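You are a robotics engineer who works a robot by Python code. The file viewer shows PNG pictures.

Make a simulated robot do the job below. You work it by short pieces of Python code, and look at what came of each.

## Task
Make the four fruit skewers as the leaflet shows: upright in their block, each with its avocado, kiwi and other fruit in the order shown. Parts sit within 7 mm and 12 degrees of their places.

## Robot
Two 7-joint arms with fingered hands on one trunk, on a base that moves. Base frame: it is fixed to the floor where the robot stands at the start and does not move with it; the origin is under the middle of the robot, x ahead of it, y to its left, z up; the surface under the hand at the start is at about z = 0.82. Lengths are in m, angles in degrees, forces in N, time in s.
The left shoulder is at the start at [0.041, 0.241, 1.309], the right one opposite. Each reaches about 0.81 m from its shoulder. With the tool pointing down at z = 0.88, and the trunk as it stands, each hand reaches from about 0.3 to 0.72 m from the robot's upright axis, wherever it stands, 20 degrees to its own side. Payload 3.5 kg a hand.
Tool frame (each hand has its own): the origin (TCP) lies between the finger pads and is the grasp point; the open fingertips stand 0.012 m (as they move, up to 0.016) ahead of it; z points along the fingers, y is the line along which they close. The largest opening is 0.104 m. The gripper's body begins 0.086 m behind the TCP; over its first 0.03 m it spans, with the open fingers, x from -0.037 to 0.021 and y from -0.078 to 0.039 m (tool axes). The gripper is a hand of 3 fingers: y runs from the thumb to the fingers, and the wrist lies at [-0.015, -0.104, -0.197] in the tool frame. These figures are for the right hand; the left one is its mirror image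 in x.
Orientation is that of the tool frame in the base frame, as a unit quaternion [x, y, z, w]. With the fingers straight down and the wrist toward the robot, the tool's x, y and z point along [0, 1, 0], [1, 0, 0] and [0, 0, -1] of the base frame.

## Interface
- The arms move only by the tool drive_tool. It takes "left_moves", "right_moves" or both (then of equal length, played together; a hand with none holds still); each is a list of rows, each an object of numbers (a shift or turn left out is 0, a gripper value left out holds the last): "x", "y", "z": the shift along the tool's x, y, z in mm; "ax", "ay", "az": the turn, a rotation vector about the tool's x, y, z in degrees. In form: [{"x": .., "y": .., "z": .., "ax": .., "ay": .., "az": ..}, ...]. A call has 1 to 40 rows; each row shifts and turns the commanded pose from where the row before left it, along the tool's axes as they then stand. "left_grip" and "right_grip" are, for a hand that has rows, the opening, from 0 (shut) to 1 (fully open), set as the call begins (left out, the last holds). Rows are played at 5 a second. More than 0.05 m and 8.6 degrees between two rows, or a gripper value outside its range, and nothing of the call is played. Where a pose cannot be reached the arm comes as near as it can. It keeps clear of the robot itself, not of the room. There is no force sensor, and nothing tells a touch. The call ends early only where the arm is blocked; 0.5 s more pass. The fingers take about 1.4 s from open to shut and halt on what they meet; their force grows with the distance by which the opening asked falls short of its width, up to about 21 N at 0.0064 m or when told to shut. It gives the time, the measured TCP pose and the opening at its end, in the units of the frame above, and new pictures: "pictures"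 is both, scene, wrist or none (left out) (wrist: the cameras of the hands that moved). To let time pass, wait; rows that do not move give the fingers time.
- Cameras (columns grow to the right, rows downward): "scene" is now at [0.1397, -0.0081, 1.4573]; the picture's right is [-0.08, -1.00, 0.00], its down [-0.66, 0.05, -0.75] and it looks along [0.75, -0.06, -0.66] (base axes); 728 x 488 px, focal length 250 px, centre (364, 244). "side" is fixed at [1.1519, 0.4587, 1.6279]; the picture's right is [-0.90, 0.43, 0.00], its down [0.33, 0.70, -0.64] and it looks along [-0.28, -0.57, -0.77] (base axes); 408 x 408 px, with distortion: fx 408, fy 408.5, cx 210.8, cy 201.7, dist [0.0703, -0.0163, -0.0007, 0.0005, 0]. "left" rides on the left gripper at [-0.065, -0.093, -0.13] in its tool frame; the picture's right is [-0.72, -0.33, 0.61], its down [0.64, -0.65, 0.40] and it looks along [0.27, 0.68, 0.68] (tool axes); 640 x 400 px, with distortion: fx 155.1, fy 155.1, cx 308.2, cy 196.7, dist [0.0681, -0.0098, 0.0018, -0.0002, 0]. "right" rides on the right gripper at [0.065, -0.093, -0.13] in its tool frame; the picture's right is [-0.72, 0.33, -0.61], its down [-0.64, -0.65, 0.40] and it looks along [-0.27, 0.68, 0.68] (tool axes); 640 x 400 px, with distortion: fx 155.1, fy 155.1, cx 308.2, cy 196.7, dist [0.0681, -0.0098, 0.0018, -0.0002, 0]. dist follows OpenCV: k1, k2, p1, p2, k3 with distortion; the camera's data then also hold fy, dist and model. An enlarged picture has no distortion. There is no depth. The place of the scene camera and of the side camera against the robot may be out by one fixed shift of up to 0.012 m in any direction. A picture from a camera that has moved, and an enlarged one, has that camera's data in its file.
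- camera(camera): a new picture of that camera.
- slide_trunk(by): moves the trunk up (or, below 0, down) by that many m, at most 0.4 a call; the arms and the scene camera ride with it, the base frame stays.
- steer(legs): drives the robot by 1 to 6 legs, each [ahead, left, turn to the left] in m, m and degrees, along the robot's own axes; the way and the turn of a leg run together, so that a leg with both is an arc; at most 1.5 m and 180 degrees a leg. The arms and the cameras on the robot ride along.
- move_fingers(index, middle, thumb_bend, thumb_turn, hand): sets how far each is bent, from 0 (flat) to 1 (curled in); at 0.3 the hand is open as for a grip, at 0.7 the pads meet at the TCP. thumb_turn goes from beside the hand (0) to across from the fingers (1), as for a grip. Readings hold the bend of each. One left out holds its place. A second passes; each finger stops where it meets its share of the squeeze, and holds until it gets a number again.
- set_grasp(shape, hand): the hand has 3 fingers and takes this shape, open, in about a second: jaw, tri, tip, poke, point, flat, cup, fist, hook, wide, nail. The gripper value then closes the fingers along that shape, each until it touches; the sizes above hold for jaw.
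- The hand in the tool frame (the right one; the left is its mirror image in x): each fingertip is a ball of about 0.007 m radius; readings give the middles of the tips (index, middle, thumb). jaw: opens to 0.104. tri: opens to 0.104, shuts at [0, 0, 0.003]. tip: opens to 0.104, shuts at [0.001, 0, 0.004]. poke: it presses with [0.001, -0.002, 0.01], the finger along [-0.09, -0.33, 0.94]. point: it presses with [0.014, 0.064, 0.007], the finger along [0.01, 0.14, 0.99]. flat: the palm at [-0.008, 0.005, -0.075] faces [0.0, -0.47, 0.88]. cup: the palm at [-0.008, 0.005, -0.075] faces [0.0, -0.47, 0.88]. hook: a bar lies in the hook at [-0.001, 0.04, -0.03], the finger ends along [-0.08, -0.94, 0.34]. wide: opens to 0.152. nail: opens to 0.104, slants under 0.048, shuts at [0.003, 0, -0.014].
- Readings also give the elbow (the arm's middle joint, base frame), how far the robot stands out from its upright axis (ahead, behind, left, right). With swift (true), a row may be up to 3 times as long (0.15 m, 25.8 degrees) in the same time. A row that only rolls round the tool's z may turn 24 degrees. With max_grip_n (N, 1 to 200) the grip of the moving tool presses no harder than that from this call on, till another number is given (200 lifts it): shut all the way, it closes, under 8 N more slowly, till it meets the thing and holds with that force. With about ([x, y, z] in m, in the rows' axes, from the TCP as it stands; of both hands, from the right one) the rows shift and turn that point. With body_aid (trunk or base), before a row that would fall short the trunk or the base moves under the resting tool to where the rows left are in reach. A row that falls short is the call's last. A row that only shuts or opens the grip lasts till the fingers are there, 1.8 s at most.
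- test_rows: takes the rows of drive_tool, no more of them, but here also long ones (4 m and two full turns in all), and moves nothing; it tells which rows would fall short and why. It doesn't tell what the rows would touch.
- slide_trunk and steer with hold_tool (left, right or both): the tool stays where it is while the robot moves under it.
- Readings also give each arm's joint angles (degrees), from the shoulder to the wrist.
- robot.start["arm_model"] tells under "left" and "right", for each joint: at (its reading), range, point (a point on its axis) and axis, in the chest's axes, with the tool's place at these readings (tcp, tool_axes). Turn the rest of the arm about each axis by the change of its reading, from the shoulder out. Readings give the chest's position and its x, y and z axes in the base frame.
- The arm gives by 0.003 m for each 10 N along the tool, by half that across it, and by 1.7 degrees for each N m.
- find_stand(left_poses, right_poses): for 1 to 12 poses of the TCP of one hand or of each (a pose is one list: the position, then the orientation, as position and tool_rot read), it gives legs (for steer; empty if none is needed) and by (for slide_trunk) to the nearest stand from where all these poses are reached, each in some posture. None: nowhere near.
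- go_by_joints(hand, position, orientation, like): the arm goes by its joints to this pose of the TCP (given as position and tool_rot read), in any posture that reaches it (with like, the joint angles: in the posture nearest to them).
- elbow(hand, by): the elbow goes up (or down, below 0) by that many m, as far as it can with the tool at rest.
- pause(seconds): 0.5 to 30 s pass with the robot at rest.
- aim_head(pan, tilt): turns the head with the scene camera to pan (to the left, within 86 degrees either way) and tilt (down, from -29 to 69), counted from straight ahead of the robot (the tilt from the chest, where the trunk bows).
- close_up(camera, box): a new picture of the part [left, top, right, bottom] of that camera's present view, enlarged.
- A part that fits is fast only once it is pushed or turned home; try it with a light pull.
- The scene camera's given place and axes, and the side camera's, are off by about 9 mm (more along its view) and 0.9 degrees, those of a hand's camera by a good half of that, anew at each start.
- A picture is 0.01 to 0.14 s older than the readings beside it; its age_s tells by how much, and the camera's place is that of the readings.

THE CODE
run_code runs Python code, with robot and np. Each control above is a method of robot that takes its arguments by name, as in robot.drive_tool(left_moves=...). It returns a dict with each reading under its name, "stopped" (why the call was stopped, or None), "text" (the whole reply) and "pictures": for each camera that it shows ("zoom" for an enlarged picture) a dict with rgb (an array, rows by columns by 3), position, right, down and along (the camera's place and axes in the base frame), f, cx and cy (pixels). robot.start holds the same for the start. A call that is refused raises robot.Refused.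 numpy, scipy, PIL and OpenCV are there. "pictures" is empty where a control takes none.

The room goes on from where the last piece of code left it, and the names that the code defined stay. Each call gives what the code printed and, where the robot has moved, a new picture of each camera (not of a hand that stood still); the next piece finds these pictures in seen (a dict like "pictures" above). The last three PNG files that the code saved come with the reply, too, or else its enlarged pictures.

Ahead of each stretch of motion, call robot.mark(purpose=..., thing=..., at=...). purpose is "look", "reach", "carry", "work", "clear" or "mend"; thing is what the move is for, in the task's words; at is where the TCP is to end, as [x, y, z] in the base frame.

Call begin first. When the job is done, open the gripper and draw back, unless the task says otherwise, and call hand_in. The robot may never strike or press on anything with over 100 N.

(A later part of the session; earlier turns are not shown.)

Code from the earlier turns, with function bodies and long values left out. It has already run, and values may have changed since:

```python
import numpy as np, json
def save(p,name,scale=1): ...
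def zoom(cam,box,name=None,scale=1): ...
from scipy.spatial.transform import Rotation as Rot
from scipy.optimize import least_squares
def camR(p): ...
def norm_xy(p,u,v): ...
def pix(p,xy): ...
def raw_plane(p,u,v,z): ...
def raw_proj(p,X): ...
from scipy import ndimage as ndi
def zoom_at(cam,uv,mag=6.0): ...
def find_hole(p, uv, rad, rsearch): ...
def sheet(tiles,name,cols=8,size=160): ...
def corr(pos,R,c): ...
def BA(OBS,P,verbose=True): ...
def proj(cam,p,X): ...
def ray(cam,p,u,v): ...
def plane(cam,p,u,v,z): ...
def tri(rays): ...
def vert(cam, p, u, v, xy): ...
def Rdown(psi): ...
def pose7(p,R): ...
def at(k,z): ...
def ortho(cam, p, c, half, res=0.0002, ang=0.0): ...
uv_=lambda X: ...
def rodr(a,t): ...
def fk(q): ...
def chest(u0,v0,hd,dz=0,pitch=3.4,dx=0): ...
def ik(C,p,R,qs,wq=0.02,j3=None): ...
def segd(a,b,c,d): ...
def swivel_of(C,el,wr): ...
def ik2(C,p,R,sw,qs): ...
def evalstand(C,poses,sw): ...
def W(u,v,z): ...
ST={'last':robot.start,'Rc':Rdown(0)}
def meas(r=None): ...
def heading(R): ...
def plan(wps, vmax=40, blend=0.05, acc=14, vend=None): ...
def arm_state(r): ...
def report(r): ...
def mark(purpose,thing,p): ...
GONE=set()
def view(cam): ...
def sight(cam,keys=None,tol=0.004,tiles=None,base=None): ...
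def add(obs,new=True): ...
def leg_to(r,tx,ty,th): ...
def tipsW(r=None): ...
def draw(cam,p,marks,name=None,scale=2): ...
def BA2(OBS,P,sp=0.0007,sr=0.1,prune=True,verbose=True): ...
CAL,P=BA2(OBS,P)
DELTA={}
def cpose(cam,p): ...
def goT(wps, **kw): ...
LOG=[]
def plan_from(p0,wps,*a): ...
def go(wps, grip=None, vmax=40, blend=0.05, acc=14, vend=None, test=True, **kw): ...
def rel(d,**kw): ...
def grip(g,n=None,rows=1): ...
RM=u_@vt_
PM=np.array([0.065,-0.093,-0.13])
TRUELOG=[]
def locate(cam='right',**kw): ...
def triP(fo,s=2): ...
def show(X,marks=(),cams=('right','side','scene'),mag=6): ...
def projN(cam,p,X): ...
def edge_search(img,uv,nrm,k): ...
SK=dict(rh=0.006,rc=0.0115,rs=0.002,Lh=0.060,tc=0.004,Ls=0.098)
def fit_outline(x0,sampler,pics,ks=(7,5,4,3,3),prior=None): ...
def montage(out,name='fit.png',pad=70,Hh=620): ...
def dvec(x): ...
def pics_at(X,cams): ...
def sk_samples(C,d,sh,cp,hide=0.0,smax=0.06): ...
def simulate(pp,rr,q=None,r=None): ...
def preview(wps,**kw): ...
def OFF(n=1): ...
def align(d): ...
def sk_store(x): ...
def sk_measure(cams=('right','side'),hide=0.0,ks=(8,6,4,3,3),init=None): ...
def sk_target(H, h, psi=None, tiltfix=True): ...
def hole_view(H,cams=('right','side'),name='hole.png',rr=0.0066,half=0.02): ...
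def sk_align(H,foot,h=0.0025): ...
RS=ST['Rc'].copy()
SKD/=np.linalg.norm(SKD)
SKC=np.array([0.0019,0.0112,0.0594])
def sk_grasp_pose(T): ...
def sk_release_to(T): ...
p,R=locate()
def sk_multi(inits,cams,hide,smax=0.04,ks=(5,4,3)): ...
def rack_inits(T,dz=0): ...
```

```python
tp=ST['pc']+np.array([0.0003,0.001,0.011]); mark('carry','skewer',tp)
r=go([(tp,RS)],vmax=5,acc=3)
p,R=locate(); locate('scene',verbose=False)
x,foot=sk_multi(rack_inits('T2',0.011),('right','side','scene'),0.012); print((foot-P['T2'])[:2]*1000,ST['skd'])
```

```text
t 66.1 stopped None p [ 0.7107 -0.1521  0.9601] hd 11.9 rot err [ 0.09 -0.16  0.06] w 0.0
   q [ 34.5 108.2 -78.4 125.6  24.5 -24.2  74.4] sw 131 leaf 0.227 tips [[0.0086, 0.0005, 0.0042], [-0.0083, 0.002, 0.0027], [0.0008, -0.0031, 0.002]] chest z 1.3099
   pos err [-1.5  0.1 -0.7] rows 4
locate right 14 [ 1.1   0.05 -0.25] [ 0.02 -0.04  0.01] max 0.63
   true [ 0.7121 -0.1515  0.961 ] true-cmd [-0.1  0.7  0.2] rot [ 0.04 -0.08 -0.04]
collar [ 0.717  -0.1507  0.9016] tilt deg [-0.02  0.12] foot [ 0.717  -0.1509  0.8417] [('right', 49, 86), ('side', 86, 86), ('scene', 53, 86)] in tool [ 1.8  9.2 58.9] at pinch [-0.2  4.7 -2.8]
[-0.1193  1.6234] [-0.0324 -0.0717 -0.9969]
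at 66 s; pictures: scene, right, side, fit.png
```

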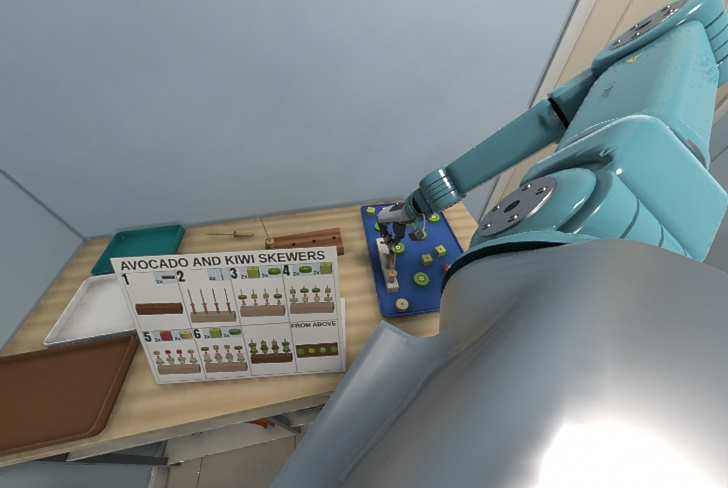

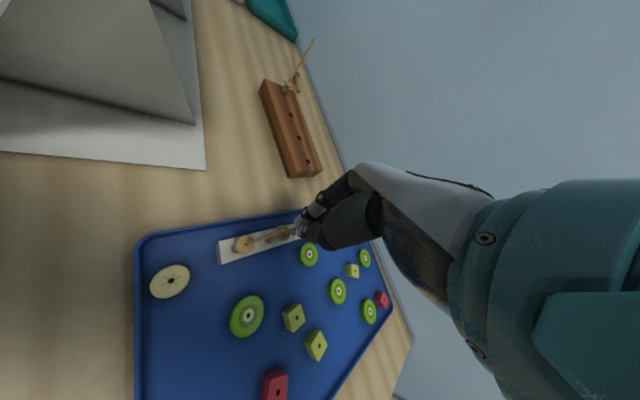

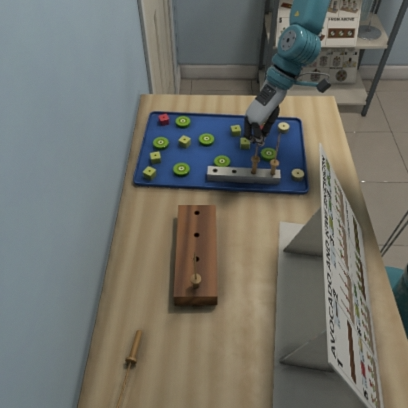

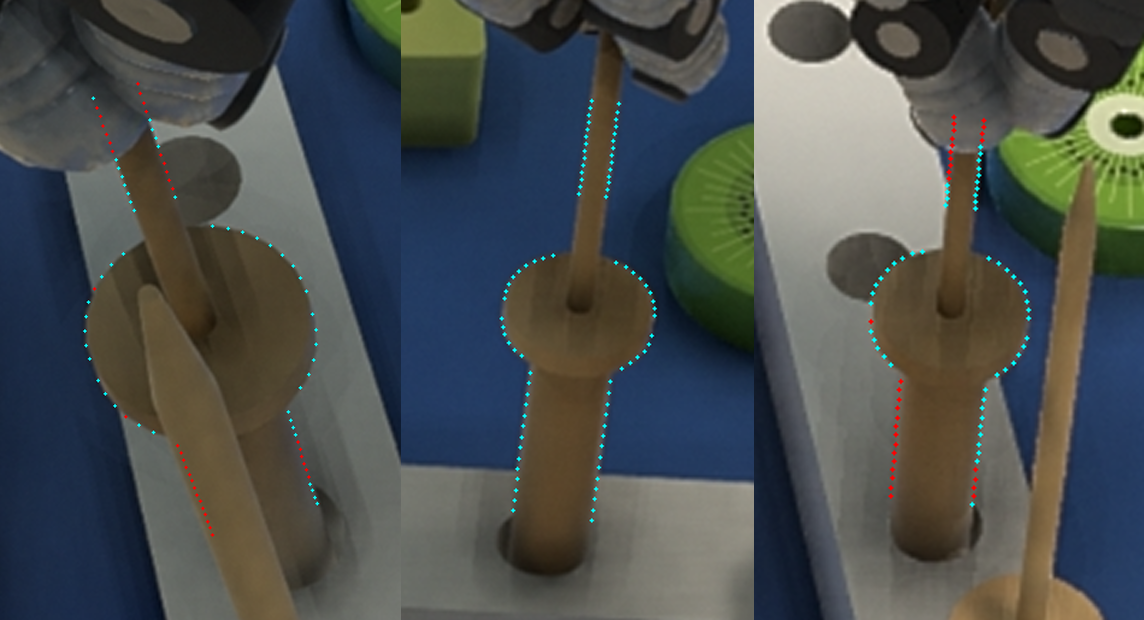

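```python
def rect_pts(b,n=10,ts=None):
    c=np.r_[b[0],b[1],P['H1'][2]]; a=b[2]*10; e1=np.array([np.cos(a),np.sin(a),0]); e2=np.array([-e1[1],e1[0],0]); X=[];T=[]
    for s in(1,-1):
        for t in np.linspace(-0.96,0.96,24): X.append(c+e1*t*b[3]+s*e2*b[4]); T.append(e1)
        for t in np.linspace(-0.9,0.9,12): X.append(c+e2*t*b[4]+s*e1*b[3]); T.append(e2)
    return np.array(X),np.array(T)
hc=(P['H1']+P['H4'])/2; dd=P['H4']-P['H1']
pb={'side':zoom('side',[142,200,252,310])}
BL,out=fit_outline([hc[0],hc[1],np.arctan2(dd[1],dd[0])/10,0.1195,0.0448],lambda x,cp,c:rect_pts(x),pb,ks=(5,3,3)); print(BL,np.degrees(BL[2]*10),hc,out[0][3:]); montage(out,'blk.png',pad=20)
def locate_block(d0):
    base=view('right'); key=('right',tuple(np.round(base['position'],4))); X,T=rect_pts(BL); DELTA[key]=d0
    uvb=projN('right',base,X); pos,R=cpose('right',base); okk=((X-pos)@R[:,2]>0.03)&(uvb[:,0]>8)&(uvb[:,0]<632)&(uvb[:,1]>8)&(uvb[:,1]<392)
    groups=[]; left=okk.copy()
    while left.any():
        i=np.where(left)[0][uvb[left,1].argmin()]; near=left&(uvb[:,1]<uvb[i,1]+56)&(np.abs(uvb[:,0]-uvb[i,0])<90)
        cx=(uvb[near,0].min()+uvb[near,0].max())/2; near&=np.abs(uvb[:,0]-cx)<48; near[i]=True
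        p=zoom_at('right',(cx,uvb[i,1]+28)); groups.append((p,ndi.gaussian_filter(p['rgb'].astype(float),(0.7,0.7,0)),near.copy())); left&=~near
    return groups,X,T,key
_locate2=locate
def locate(cam='right',block=None,**kw):
    if cam!='right': return _locate2(cam,**kw)
    if block is None: block=np.linalg.norm((ST['pc']-hc)[:2])<0.2
    if not block: return _locate2(cam,**kw)
    base=view('right'); key=('right',tuple(np.round(base['position'],4))); DELTA.pop(key,None)
    obs=sight('right',base=base,tol=0.003); pos,R=cpose('right',base)
    groups,X,T,key=locate_block(np.zeros(6)); d=np.zeros(6)
    Xh=np.array([P[o['key']] for o in obs]).reshape(-1,3); xyh=np.array([o['xy'] for o in obs]).reshape(-1,2)
    for k in (14,8,4):
        DELTA[key]=d; M=[]
        for p,img,m in groups:
            uv=projN('right',p,X[m]); t=projN('right',p,X[m]+T[m]*1e-4)-uv; t/=np.linalg.norm(t,axis=1)[:,None]; n=np.c_[-t[:,1],t[:,0]]
            off,ok,st=edge_search(img,uv,n,k); e=uv+n*off[:,None]
            M.append((X[m][ok],((e-[p['cx'],p['cy']])/p['f'])[ok],n[ok]))
        Xe,xe,ne=[np.concatenate(a) for a in zip(*M)]
        def res(d):
            Rr=Rot.from_rotvec(d[3:]).as_matrix()@R; c=(Xh-pos-d[:3])@Rr; ce=(Xe-pos-d[:3])@Rr
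            return np.r_[((ce[:,:2]/ce[:,2:]-xe)*ne).sum(1)*930/0.7/(1+(xe**2).sum(1)),((c[:,:2]/c[:,2:]-xyh)*930/0.25/(1+(xyh**2).sum(1))[:,None]).ravel(),d[:3]/0.0007,d[3:]/np.radians(0.05)]
        s=least_squares(res,d,loss='cauchy',x_scale=0.001); d=s.x
    DELTA[key]=d; ge=(np.abs(s.fun[:len(Xe)])<1.5).sum()
    pos,R=cpose('right',base); Rn=R@Rot.from_rotvec(CAL['right'][3:]).as_matrix().T; pn=pos-Rn@CAL['right'][:3]
    Rt=Rn@RM.T; p=pn-Rt@PM; ST['true']=(p,Rt); TRUELOG.append((ST['pc'].copy(),ST['Rc'].copy(),p,Rt))
    print('locate+block holes',len(obs),'edges',int(ge),'/',len(Xe),(d[:3]*1000).round(2),np.degrees(d[3:]).round(2),'true',p,'true-cmd',((p-ST['pc'])*1000).round(1))
    return p,Rt
def sk_carry(H):
    tp,tR=sk_target(H,0.007); tp=tp+OFF()-np.array([0.0002,0,0.0005]); up=ST['pc'].copy()
    wps=[(up+[0,0,0.012],ST['Rc'],0.003),(up+[0,0,0.040],tR,0.012),(W(0.80,0.27,up[2]+0.042),tR,0.05),(tp+[0,0,0.014],tR,0.014),(tp,tR)]
    mark('carry','skewer',tp)
    go(wps,vmax=34,acc=7,vend=6)
    locate(); x,foot=sk_measure(ks=(12,9,6,4,3)); print('foot-hole mm',(foot-P[H])*1000,ST['skd']); hole_view(H); return x,foot
x,foot=sk_carry('H3')
```

```text
[ 0.9495 -0.0008  0.1132  0.1196  0.0448] 64.85084122434802 [ 0.9495 -0.0008  0.8598] (np.int64(72), 72)
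t 69.8 stopped None p [0.9566 0.0262 0.9853] hd 11.9 rot err [-0.03 -0.17  0.06] w 0.0
   q [ 46.   45.4 -35.5  80.8  41.3 -69.8  24.1] sw 58 leaf 0.141 tips [[0.0086, 0.0005, 0.0042], [-0.0083, 0.002, 0.0027], [0.0008, -0.0031, 0.002]] chest z 1.3099
   pos err [-1.4 -1.1 -0.3] rows 17
locate+block holes 3 edges 66 / 67 [-0.99  1.42  0.05] [-0.04  0.    0.06] true [0.9584 0.0257 0.9856] true-cmd [ 0.4 -1.6  0. ]
collar [0.9627 0.0299 0.9259] tilt deg [-0.07 -1.49] foot [0.9628 0.0314 0.866 ] [('right', 80, 96), ('side', 74, 96)] in tool [ 5.3  9.3 59. ]
foot-hole mm [-0.2749  3.2864  6.2646] [-0.0595 -0.0777 -0.9952]
at 70 s; pictures: scene, right, side, blk.png, fit.png, hole.png
```

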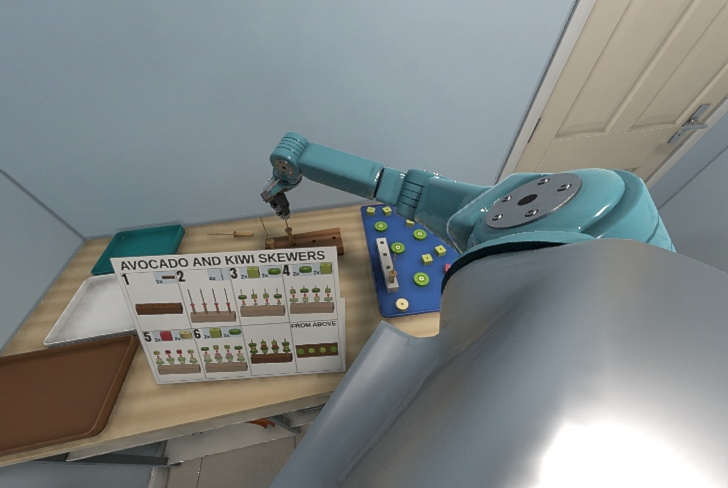

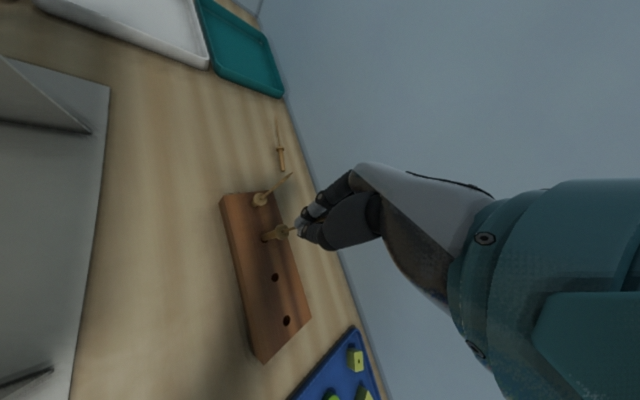

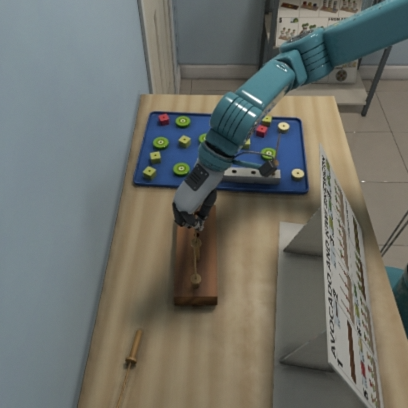

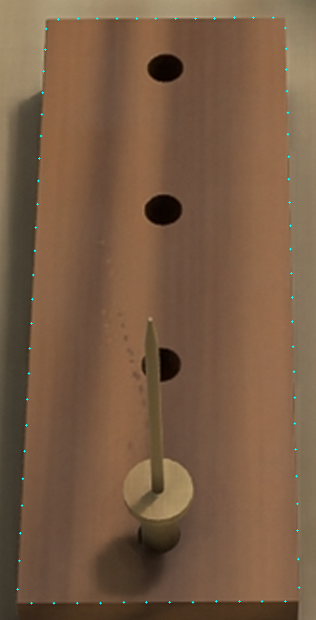

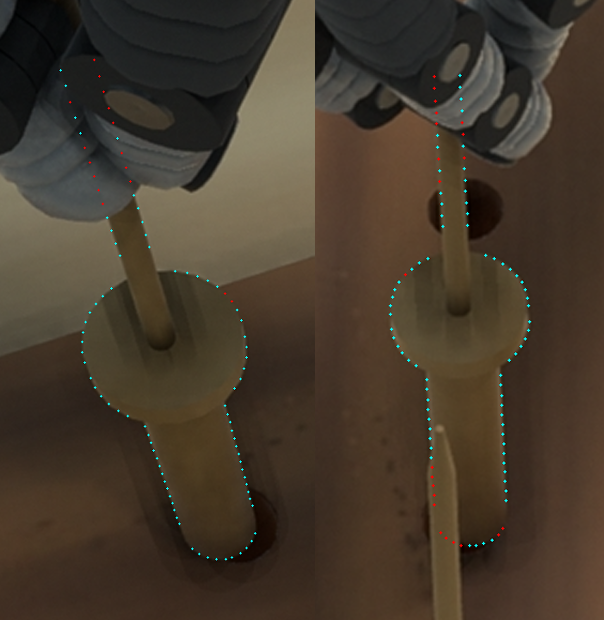

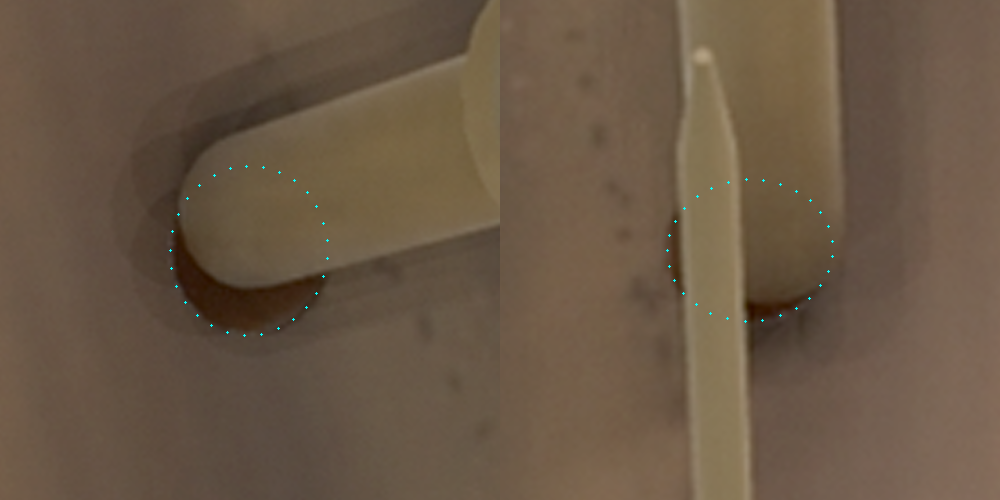

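```python
def sk_align(H,h=0.0025):
    tp,tR=sk_target(H,h); mark('carry','skewer',tp)
    go([(tp,tR)],vmax=5,acc=3)
    locate(); x,foot=sk_measure(ks=(6,4,3)); print('foot-hole mm',(foot-P[H])*1000); return x,foot
def sk_insert(H,foot,depth=0.010):
    e=P[H]-foot
    a=ST['pc']+np.r_[e[:2]*0.7,-0.002]; b=np.r_[a[:2],ST['pc'][2]+e[2]-depth]; mark('carry','skewer',b)
    go([(a,ST['Rc'],0.001),(b,ST['Rc'])],vmax=4,acc=2)
    locate(); x,foot=sk_measure(hide=depth+0.002,ks=(8,6,4,3)); print('foot-hole mm',(foot-P[H])*1000); return x,foot
def sk_home(H,x,foot):
    p,R=ST['true']; pin=x[:3]+dvec(x)*0.06
    b=ST['pc']+np.r_[(P[H]-pin)[:2]*0.8,-(x[2]-0.8905)-0.002]; mark('work','skewer',b)
    go([(b,ST['Rc'])],vmax=7,acc=3)
    locate(); x,foot=sk_measure(hide=0.03,ks=(8,6,4,3),init=(np.r_[P[H][:2],0.8905],np.array([0,0,1.]))); print('foot-hole mm',(foot-P[H])*1000); return x,foot
x,foot=sk_align('H3')
if np.hypot(*(P['H3']-foot)[:2])<0.0012:
    x,foot=sk_insert('H3',foot)
    if foot[2]<P['H3'][2]-0.007 and np.hypot(*(P['H3']-foot)[:2])<0.0016: x,foot=sk_home('H3',x,foot)
hole_view('H3')
```

```text
t 70.7 stopped None p [0.9566 0.0277 0.98  ] hd 11.5 rot err [-0.29 -0.03 -0.21] w 0.0
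   q [ 46.4  44.7 -36.3  80.2  39.9 -70.4  24.1] sw 58 leaf 0.137 tips [[0.0086, 0.0005, 0.0042], [-0.0083, 0.002, 0.0027], [0.0008, -0.0031, 0.002]] chest z 1.3099
   pos err [-1.8  0.6 -2. ] rows 2
locate+block holes 3 edges 67 / 68 [-0.25  0.93  0.5 ] [-0.03 -0.1   0.  ] true [0.958  0.0263 0.9814] true-cmd [-0.5 -0.8 -0.6]
collar [0.9619 0.0294 0.9221] tilt deg [ 1.27 -0.93] foot [0.9605 0.0304 0.8622] [('right', 78, 96), ('side', 69, 96)] in tool [ 5.7  9.2 58.4]
foot-hole mm [-2.5022  2.2531  2.461 ]
at 71 s; pictures: scene, right, side, fit.png, hole.png
```

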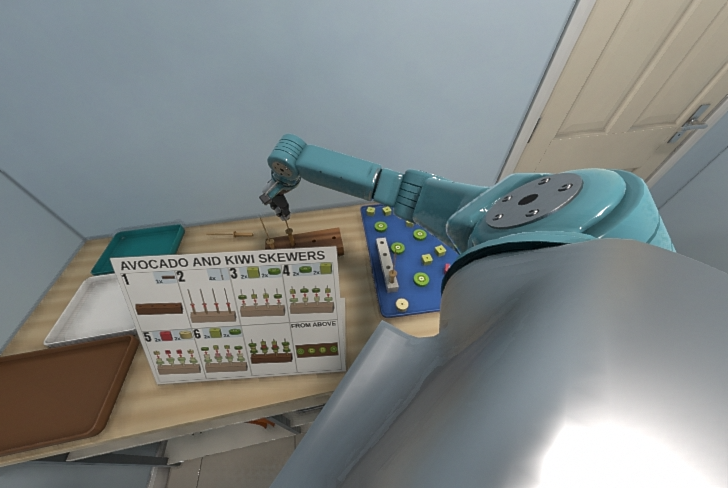

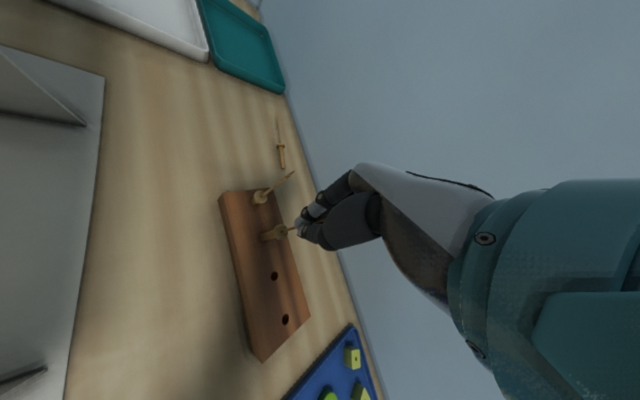

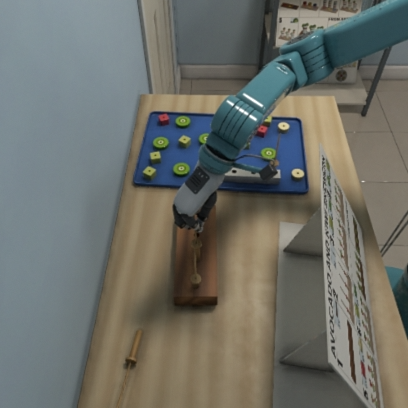

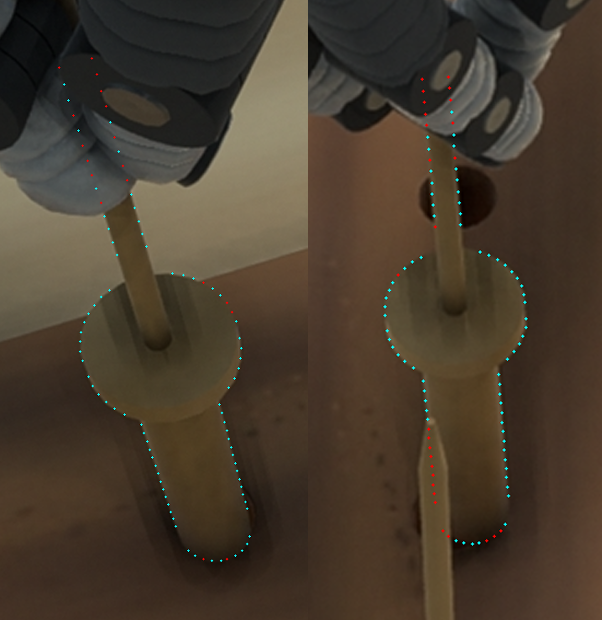

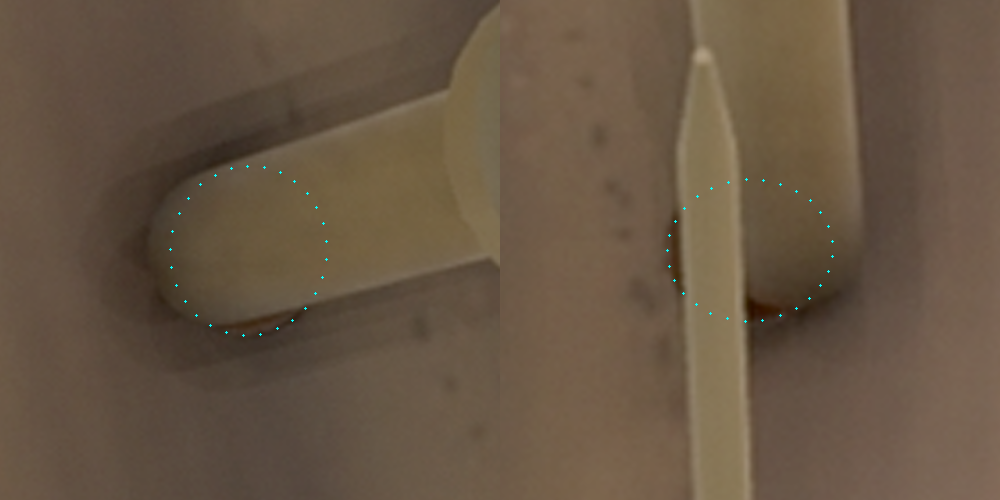

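```python
def sk_shift(H,foot,h=0.002):
    e=P[H]+[0,0,h]-foot; mark('carry','skewer',ST['pc']+e)
    go([(ST['pc']+e,ST['Rc'])],vmax=3,acc=2)
    locate(); x,foot=sk_measure(ks=(6,4,3)); print('foot-hole mm',(foot-P[H])*1000,ST['skd']); return x,foot
x,foot=sk_shift('H3',foot)
if np.hypot(*(P['H3']-foot)[:2])<0.0013:
    x,foot=sk_insert('H3',foot)
    if foot[2]<P['H3'][2]-0.007 and np.hypot(*(P['H3']-foot)[:2])<0.0018: x,foot=sk_home('H3',x,foot)
hole_view('H3')
```

```text
t 71.9 stopped None p [0.9616 0.0248 0.9806] hd 11.7 rot err [0.04 0.01 0.03] w 0.0
   q [ 46.9  44.5 -36.3  79.   40.2 -69.8  23.2] sw 58 leaf 0.139 tips [[0.0086, 0.0005, 0.0042], [-0.0083, 0.002, 0.0027], [0.0008, -0.0031, 0.002]] chest z 1.3099
   pos err [ 0.7 -0.  -0.9] rows 3
locate+block holes 3 edges 67 / 68 [-1.19 -0.14 -0.02] [-0.04  0.01  0.04] true [0.9614 0.0245 0.9816] true-cmd [ 0.5 -0.4  0.1]
collar [0.9657 0.0261 0.9214] tilt deg [ 0.87 -0.43] foot [0.9648 0.0266 0.8615] [('right', 82, 96), ('side', 77, 96)] in tool [ 4.3  9.2 59.5]
foot-hole mm [ 1.734  -1.568   1.7307] [-0.0697 -0.0645 -0.9955]
at 72 s; pictures: scene, right, side, fit.png, hole.png
```

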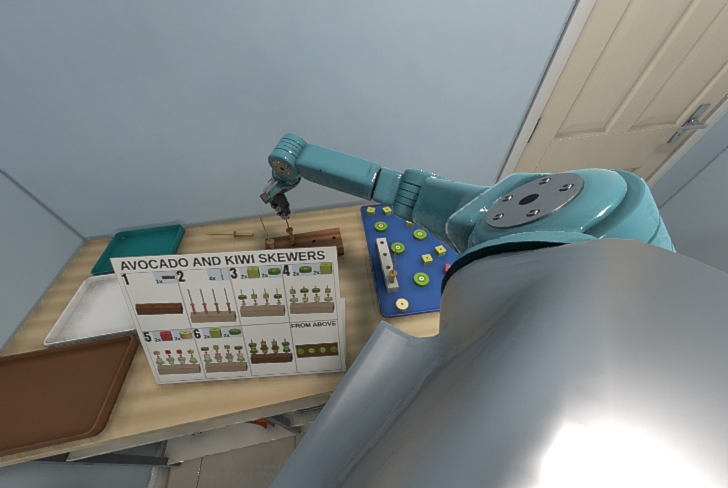

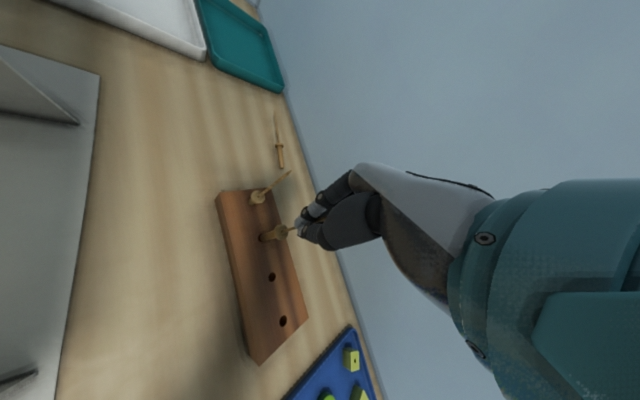

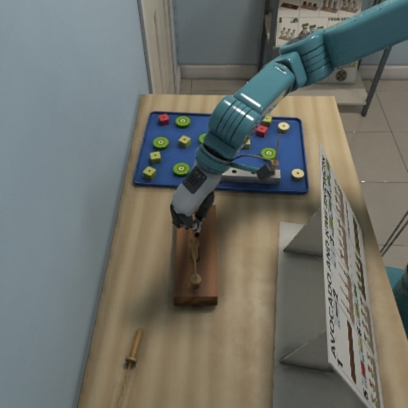

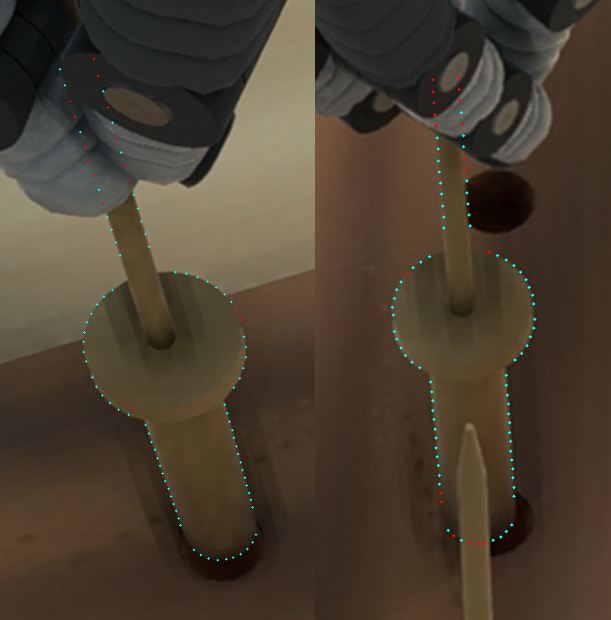

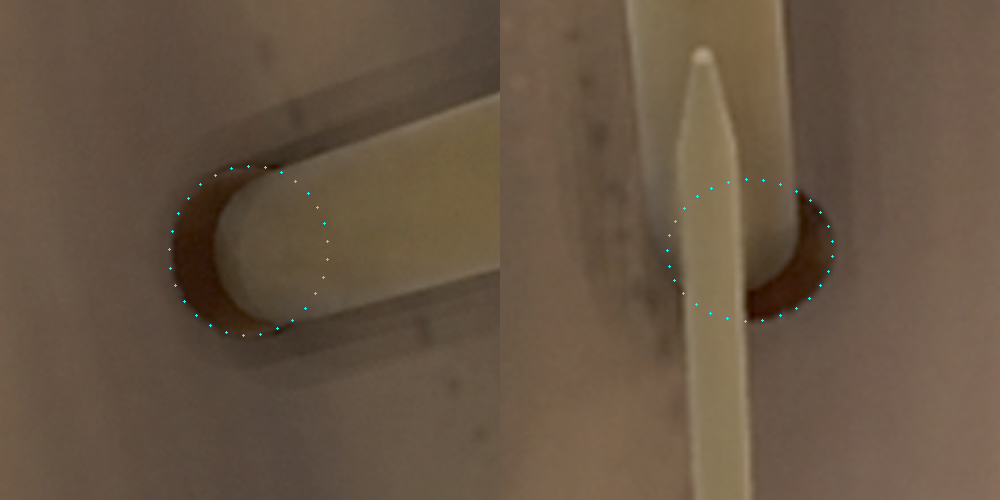

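```python
def go(wps,grip=None,vmax=40,blend=0.05,acc=14,vend=None,test=True,settle=0,**kw):
    rows,Rn,pp,rr=plan_from(ST['pc'],wps,vmax,blend,acc,vend)
    rows=rows+[{'x':0}]*settle
    if test:
        t=robot.test_rows(right_moves=rows)
        if 'every row is in reach' not in t['text']: print(t['text']); raise RuntimeError('not in reach')
    if grip is not None: kw['right_grip']=float(grip)
    r=robot.drive_tool(right_moves=rows,**kw); ST['Rc']=Rn; ST['pc']=pp[-1].copy(); ST['true']=None; report(r)
    LOG.append((ST['pc'].copy(),Rn,meas(r)))
    if r['stopped']: print(r['text']); raise RuntimeError('stopped')
    return r
def sk_shift(H,foot,h=0.002,gain=0.85):
    e=P[H]+[0,0,h]-foot; e[:2]*=gain; mark('carry','skewer',ST['pc']+e)
    go([(ST['pc']+e,ST['Rc'])],vmax=3,acc=2,settle=1)
    locate(); x,foot=sk_measure(ks=(6,4,3)); print('foot-hole mm',(foot-P[H])*1000,ST['skd']); return x,foot
x,foot=sk_shift('H3',foot)
if np.hypot(*(P['H3']-foot)[:2])<0.0013:
    x,foot=sk_insert('H3',foot)
    if foot[2]<P['H3'][2]-0.007 and np.hypot(*(P['H3']-foot)[:2])<0.0018: x,foot=sk_home('H3',x,foot)
hole_view('H3')
```

```text
t 72.7 stopped None p [0.9585 0.0251 0.9814] hd 11.7 rot err [0.04 0.01 0.03] w 0.0
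   q [ 46.5  44.8 -36.2  79.7  40.  -70.1  23.7] sw 58 leaf 0.139 tips [[0.0086, 0.0005, 0.0042], [-0.0083, 0.002, 0.0027], [0.0008, -0.0031, 0.002]] chest z 1.3099
locate+block holes 4 edges 68 / 68 [-0.2  -0.02 -0.74] [-0.02  0.01  0.06] true [0.9594 0.0248 0.9823] true-cmd [-0.  -1.3  0.6]
collar [0.9636 0.0266 0.9216] tilt deg [ 0.95 -0.46] foot [0.9626 0.0271 0.8617] [('right', 78, 96), ('side', 81, 96)] in tool [ 4.5  9.2 60.1]
foot-hole mm [-0.4309 -1.0718  1.9074] [-0.0709 -0.0636 -0.9955]
t 74.4 stopped None p [0.959  0.0263 0.9696] hd 11.7 rot err [-0.05  0.08  0.03] w 0.0
   q [ 45.8  44.  -36.5  78.6  39.3 -68.6  23.7] sw 58 leaf 0.132 tips [[0.0086, 0.0005, 0.0042], [-0.0083, 0.002, 0.0027], [0.0008, -0.0031, 0.002]] chest z 1.3099
locate+block holes 4 edges 72 / 72 [-0.58  0.88  0.17] [ 0.01 -0.01 -0.01] true [0.9596 0.0269 0.9702] true-cmd [-0.2  0.   0.3]
collar [0.9641 0.0284 0.9101] tilt deg [ 0.71 -0.24] foot [0.9633 0.0287 0.8502] [('right', 69, 86), ('side', 74, 86)] in tool [ 4.1  9.5 59.4]
foot-hole mm [ 0.2746  0.5125 -9.569 ]
t 75.9 stopped None p [0.9595 0.027  0.9469] hd 11.7 rot err [-0.05  0.08  0.03] w 0.0
   q [ 44.3  42.9 -36.9  76.2  38.2 -65.5  23.4] sw 58 leaf 0.122 tips [[0.0086, 0.0005, 0.0042], [-0.0083, 0.002, 0.0027], [0.0008, -0.0031, 0.002]] chest z 1.3099
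locate+block holes 4 edges 68 / 69 [ 0.47 -0.03 -0.42] [ 0.   -0.03  0.06] true [0.9596 0.0268 0.9475] true-cmd [ 1.2 -0.1 -0.8]
collar [0.9643 0.0282 0.8898] tilt deg [ 0.45 -0.31] foot [0.9638 0.0285 0.8299] [('right', 68, 86), ('side', 73, 86)] in tool [ 3.9  9.5 56.9]
foot-hole mm [  0.7771   0.3896 -29.832 ]
at 76 s; pictures: scene, right, side, fit.png, hole.png
```

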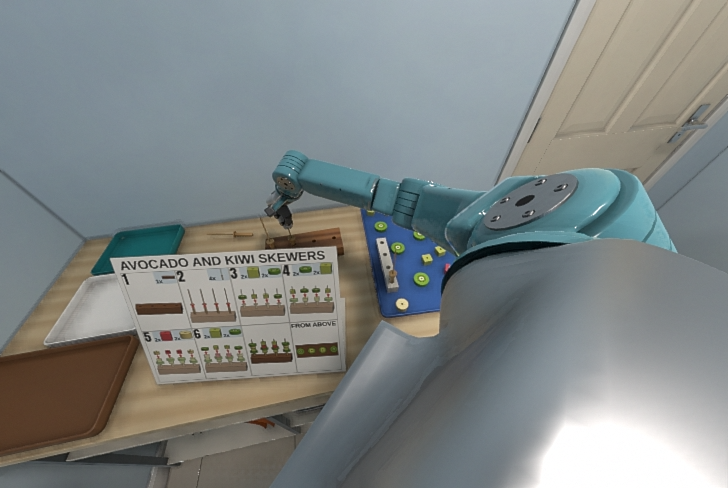

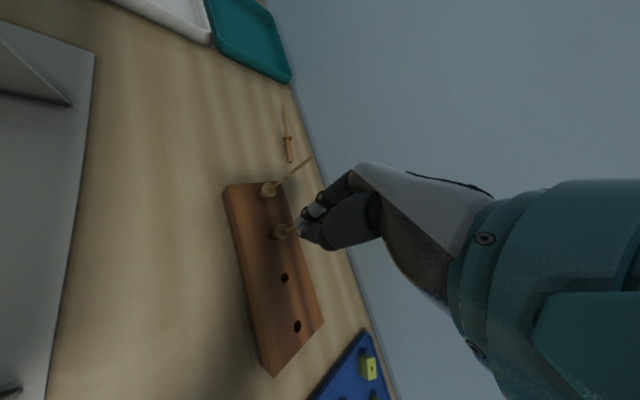

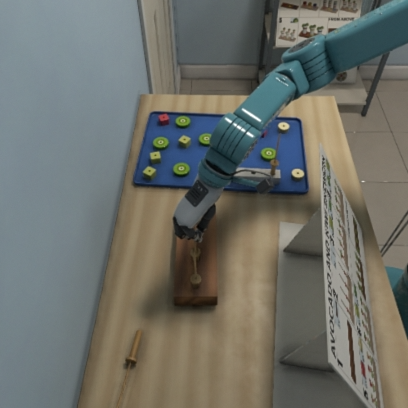

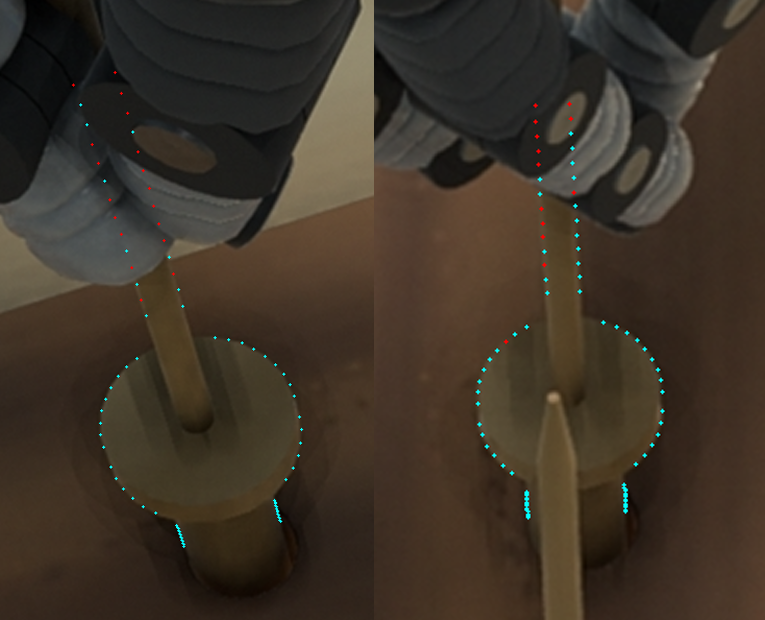

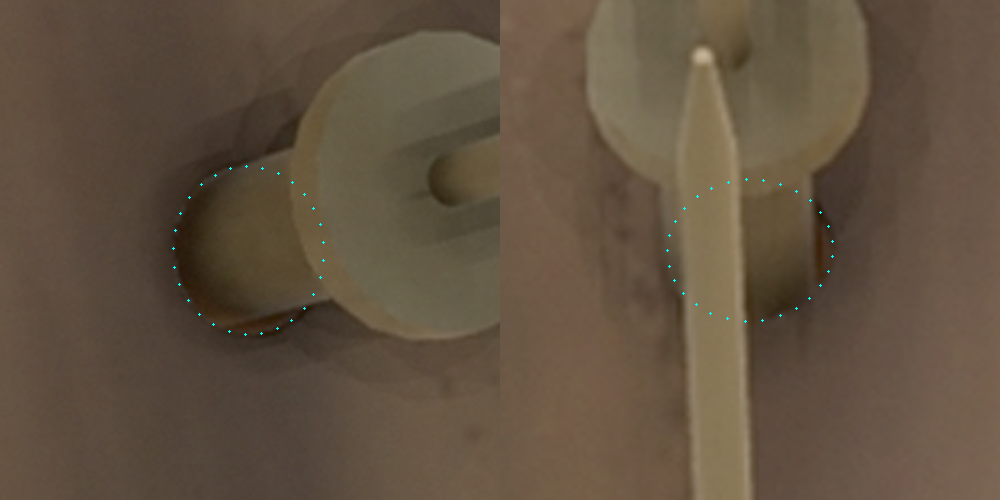

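```python
GONE.add('H3')
def sk_release_to(T):
    p0=ST['pc'].copy(); up=np.r_[p0[:2],1.018]
    g=sk_grasp_pose(T)-np.array([-0.0003,-0.0005,0.0006])+RS@np.array([0,0.001,0]); a=np.r_[g[:2],1.008]
    wps=[(up,RS,0.02),(W(0.78,0.29,1.018),RS,0.06),(a+[0,0,0.008],RS,0.012),(g,RS)]
    rows=plan_from(ST['pc'],wps,38,0.05,12,5)[0]; print(robot.test_rows(right_moves=rows)['text'])
    mark('clear','skewer',up); grip(0.19)
    mark('reach','skewer',g)
    go(wps,vmax=38,acc=12,vend=5,settle=1)
    p,R=locate(); s=R.T@(np.r_[P[T][:2],p[2]+0.003]-p); print('shaft in tool',s*1000); return s
s=sk_release_to('T1')
if abs(s[0]+0.0004)<0.002 and 0.003<s[1]<0.009:
    grip(0,n=4)
    p,R=ST['true']
    tp=ST['pc']+R@np.array([s[0]+0.0004,s[1]-0.0055,0])+[0,0,0.011]; mark('carry','skewer',tp)
    go([(tp,RS)],vmax=5,acc=3,settle=1)
    p,R=locate(); locate('scene',verbose=False)
    x,foot=sk_multi(rack_inits('T1',0.011),('right','side','scene'),0.012); print((foot-P['T1'])[:2]*1000,ST['skd'])
```

```text
every row is in reach
right fingertips at the last pose, as now bent (base frame): [[0.667, -0.121, 0.944], [0.672, -0.136, 0.946], [0.665, -0.128, 0.947]]
t 76.9 stopped None p [0.9594 0.0269 0.9474] hd 11.7 rot err [0.04 0.01 0.03] w 0.0192
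   q [ 44.3  42.9 -36.9  76.3  38.2 -65.5  23.5] sw 58 leaf 0.122 tips [[0.0084, 0.0171, 0.0036], [-0.009, 0.0171, 0.0037], [-0.0005, -0.0179, 0.0028]] chest z 1.3099
t 80.9 stopped None p [ 0.6689 -0.1285  0.9487] hd 11.7 rot err [-0.08 -0.18 -0.1 ] w 0.0192
   q [ 38.  108.4 -87.9 133.7   8.  -30.6  87.5] sw 134 leaf 0.219 tips [[0.0084, 0.0171, 0.0036], [-0.009, 0.0171, 0.0037], [-0.0005, -0.0179, 0.0028]] chest z 1.3113
locate right 10 [ 1.55  0.34 -0.73] [-0.08  0.03 -0.01] max 0.17
   true [ 0.6703 -0.1284  0.9502] true-cmd [ 1.9 -0.2  0.1] rot [-0.06 -0.14 -0.05]
shaft in tool [-0.1148  3.3406 -3.2443]
t 82.2 stopped None p [ 0.6689 -0.1284  0.9487] hd 11.7 rot err [-0.08 -0.18 -0.1 ] w 0.0001
   q [ 38.  108.4 -87.9 133.6   8.  -30.6  87.5] sw 134 leaf 0.219 tips [[0.0077, 0.001, 0.0033], [-0.0076, 0.0018, 0.003], [0.0012, -0.0044, 0.0017]] chest z 1.3113
t 83.8 stopped None p [ 0.6658 -0.1291  0.9598] hd 11.8 rot err [-0.07 -0.18 -0.02] w 0.0001
   q [ 37.5 110.6 -86.6 135.3   9.7 -30.1  86.5] sw 134 leaf 0.224 tips [[0.0077, 0.001, 0.0033], [-0.0077, 0.0008, 0.0029], [0.0002, -0.0027, 0.002]] chest z 1.3113
locate right 11 [-0.75  0.45  0.81] [-0.    0.07 -0.08] max 0.24
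   true [ 0.6685 -0.1296  0.9601] true-cmd [ 2.4 -1.2 -1.2] rot [-0.04 -0.23  0.05]
collar [ 0.6737 -0.1268  0.9009] tilt deg [ 0.27 -0.59] foot [ 0.6735 -0.1262  0.841 ] [('right', 51, 86), ('side', 84, 86), ('scene', 68, 86)] in tool [ 3.8  9.8 58.6] at pinch [ 0.9  5.6 -2.8]
[-0.3017  1.5549] [-0.0474 -0.0672 -0.9966]
at 84 s; pictures: scene, right, side, fit.png
```

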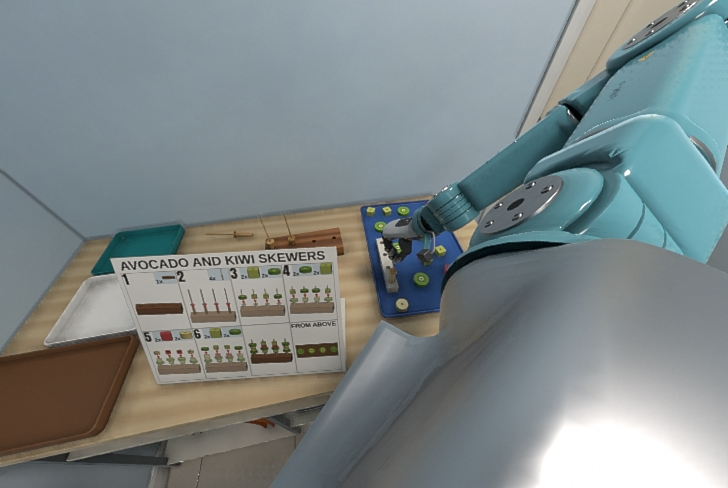

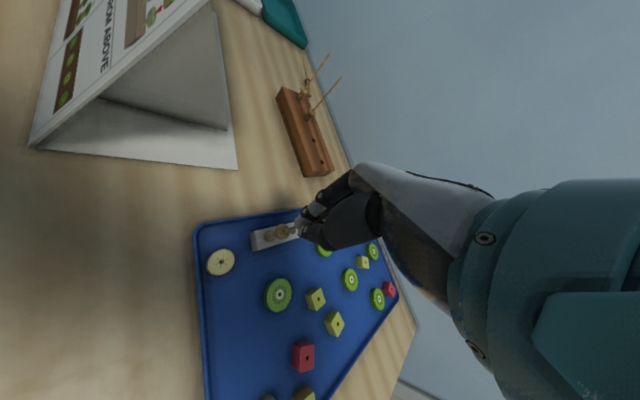

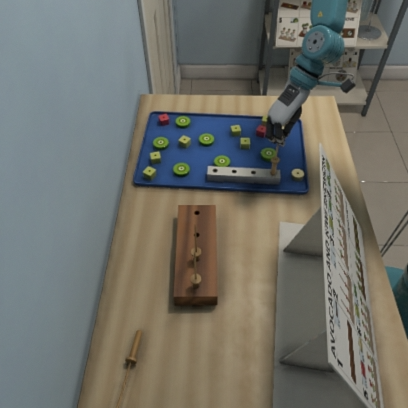

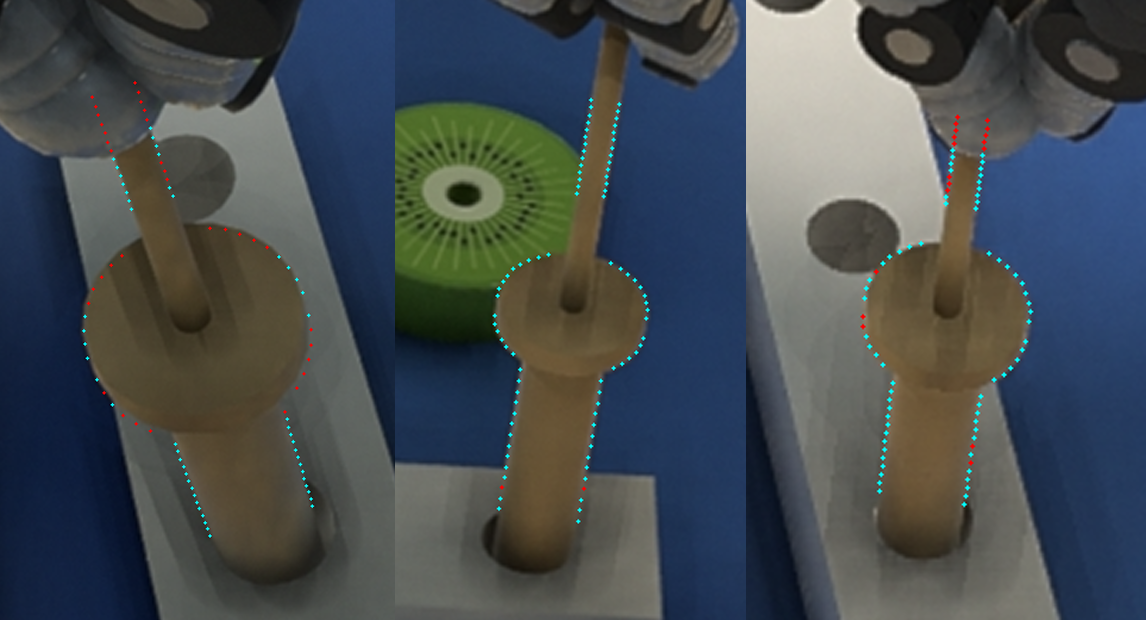

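```python
ST['skd']=np.array([-0.066,-0.066,-0.9956]); ST['skC']=np.array([0.0043,0.0096,0.0592])
def sk_carry(H):
    tp,tR=sk_target(H,0.005); tp=tp+OFF()-np.array([0.0002,-0.0005,0.0002]); up=ST['pc'].copy()
    wps=[(up+[0,0,0.012],ST['Rc'],0.003),(up+[0,0,0.038],tR,0.012),(W(0.79,0.26,up[2]+0.042),tR,0.05),(tp+[0,0,0.014],tR,0.014),(tp,tR)]
    mark('carry','skewer',tp)
    go(wps,vmax=34,acc=7,vend=5,settle=2)
    locate(); x,foot=sk_measure(ks=(12,9,6,4,3)); print('foot-hole mm',(foot-P[H])*1000,ST['skd']); hole_view(H); return x,foot
H='H2'
x,foot=sk_carry(H)
for it in range(2):
    if np.hypot(*(P[H]-foot)[:2])<0.0011 or np.hypot(*(P[H]-foot)[:2])>0.006: break
    x,foot=sk_shift(H,foot)
if np.hypot(*(P[H]-foot)[:2])<0.0013:
    x,foot=sk_insert(H,foot)
    if foot[2]<P[H][2]-0.007 and np.hypot(*(P[H]-foot)[:2])<0.0018: x,foot=sk_home(H,x,foot)
hole_view(H)
```

```text
t 87.9 stopped None p [ 0.9315 -0.0309  0.9852] hd 11.7 rot err [ 0.11  0.06 -0.04] w 0.0001
   q [ 38.6  56.  -33.2  88.3  46.  -66.6  24.3] sw 66 leaf 0.173 tips [[0.0075, 0.0004, 0.0028], [-0.0077, 0.0008, 0.0029], [0.0006, -0.0027, 0.0016]] chest z 1.3113
locate+block holes 4 edges 67 / 67 [-1.27  0.69 -0.04] [ 0.02 -0.01  0.  ] true [ 0.9331 -0.0326  0.9853] true-cmd [ 3.  -1.9  1. ]
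collar [ 0.9389 -0.0289  0.9245] tilt deg [-0.24 -1.2 ] foot [ 0.9391 -0.0276  0.8646] [('right', 77, 96), ('side', 76, 96)] in tool [ 6.4 10.5 60. ]
foot-hole mm [3.3145 2.0281 4.7653] [-0.0846 -0.077  -0.9934]
t 89.6 stopped None p [ 0.9265 -0.0322  0.9808] hd 11.7 rot err [-0.03 -0.12 -0.03] w 0.0001
   q [ 37.4  56.6 -33.   89.6  45.8 -66.2  25.2] sw 67 leaf 0.171 tips [[0.0075, 0.0004, 0.0028], [-0.0077, 0.0008, 0.0029], [0.0006, -0.0027, 0.0016]] chest z 1.3113
locate+block holes 4 edges 64 / 64 [-0.61  1.    0.62] [-0.06 -0.01  0.08] true [ 0.927  -0.0323  0.9824] true-cmd [-0.3  0.1  0.8]
collar [ 0.9343 -0.0292  0.9215] tilt deg [-0.42 -1.3 ] foot [ 0.9347 -0.0278  0.8617] [('right', 74, 96), ('side', 70, 96)] in tool [ 5.5 11.8 60. ]
foot-hole mm [-1.0734  1.8493  1.8488] [-0.0855 -0.0794 -0.9932]
t 90.4 stopped None p [ 0.928  -0.0348  0.9816] hd 11.7 rot err [-0.03 -0.12 -0.03] w 0.0001
   q [ 37.4  56.7 -33.   89.1  46.1 -66.   24.7] sw 67 leaf 0.172 tips [[0.0075, 0.0004, 0.0028], [-0.0077, 0.0008, 0.0029], [0.0006, -0.0027, 0.0016]] chest z 1.3113
locate+block holes 4 edges 66 / 66 [-0.3  -0.32  0.87] [-0.   -0.03 -0.06] true [ 0.9287 -0.0344  0.9815] true-cmd [ 0.4 -0.4 -0.3]
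collar [ 0.935  -0.0315  0.9216] tilt deg [ 0.08 -1.46] foot [ 0.9349 -0.0299  0.8617] [('right', 77, 96), ('side', 79, 96)] in tool [ 5.4 10.9 59. ]
foot-hole mm [-0.9091 -0.2683  1.906 ] [-0.0896 -0.0727 -0.9933]
t 91.9 stopped None p [ 0.9292 -0.0336  0.9691] hd 11.7 rot err [-0.03 -0.12 -0.03] w 0.0001
   q [ 36.8  55.8 -33.4  87.6  45.2 -64.4  24.4] sw 67 leaf 0.167 tips [[0.0075, 0.0004, 0.0028], [-0.0077, 0.0008, 0.0029], [0.0006, -0.0027, 0.0016]] chest z 1.3113
locate+block holes 4 edges 64 / 64 [-1.3  -0.01  0.37] [-0.07 -0.02  0.  ] true [ 0.9298 -0.0342  0.9702] true-cmd [ 0.9 -0.4  0.4]
collar [ 0.9366 -0.0308  0.9094] tilt deg [-0.01 -1.44] foot [ 0.9366 -0.0293  0.8495] [('right', 63, 86), ('side', 72, 86)] in tool [ 5.8 11.5 59.9]
foot-hole mm [  0.7575   0.3259 -10.3032]
t 93.2 stopped None p [ 0.9275 -0.0318  0.9482] hd 11.7 rot err [-0.03 -0.12 -0.03] w 0.0001
   q [ 35.3  54.4 -34.   86.   43.6 -61.9  24.7] sw 67 leaf 0.155 tips [[0.0075, 0.0004, 0.0028], [-0.0077, 0.0008, 0.0029], [0.0006, -0.0027, 0.0016]] chest z 1.3113
locate+block holes 4 edges 65 / 65 [-0.65 -1.01  0.73] [-0.   -0.04  0.03] true [ 0.9288 -0.031   0.9483] true-cmd [ 0.6  0.7 -0.6]
collar [ 0.9354 -0.0296  0.8897] tilt deg [-0.58 -0.61] foot [ 0.936  -0.029   0.8298] [('right', 68, 86), ('side', 73, 86)] in tool [ 3.8 10.8 57.9]
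foot-hole mm [  0.2107   0.7021 -30.011 ]
at 93 s; pictures: scene, right, side, fit.png, hole.png
```

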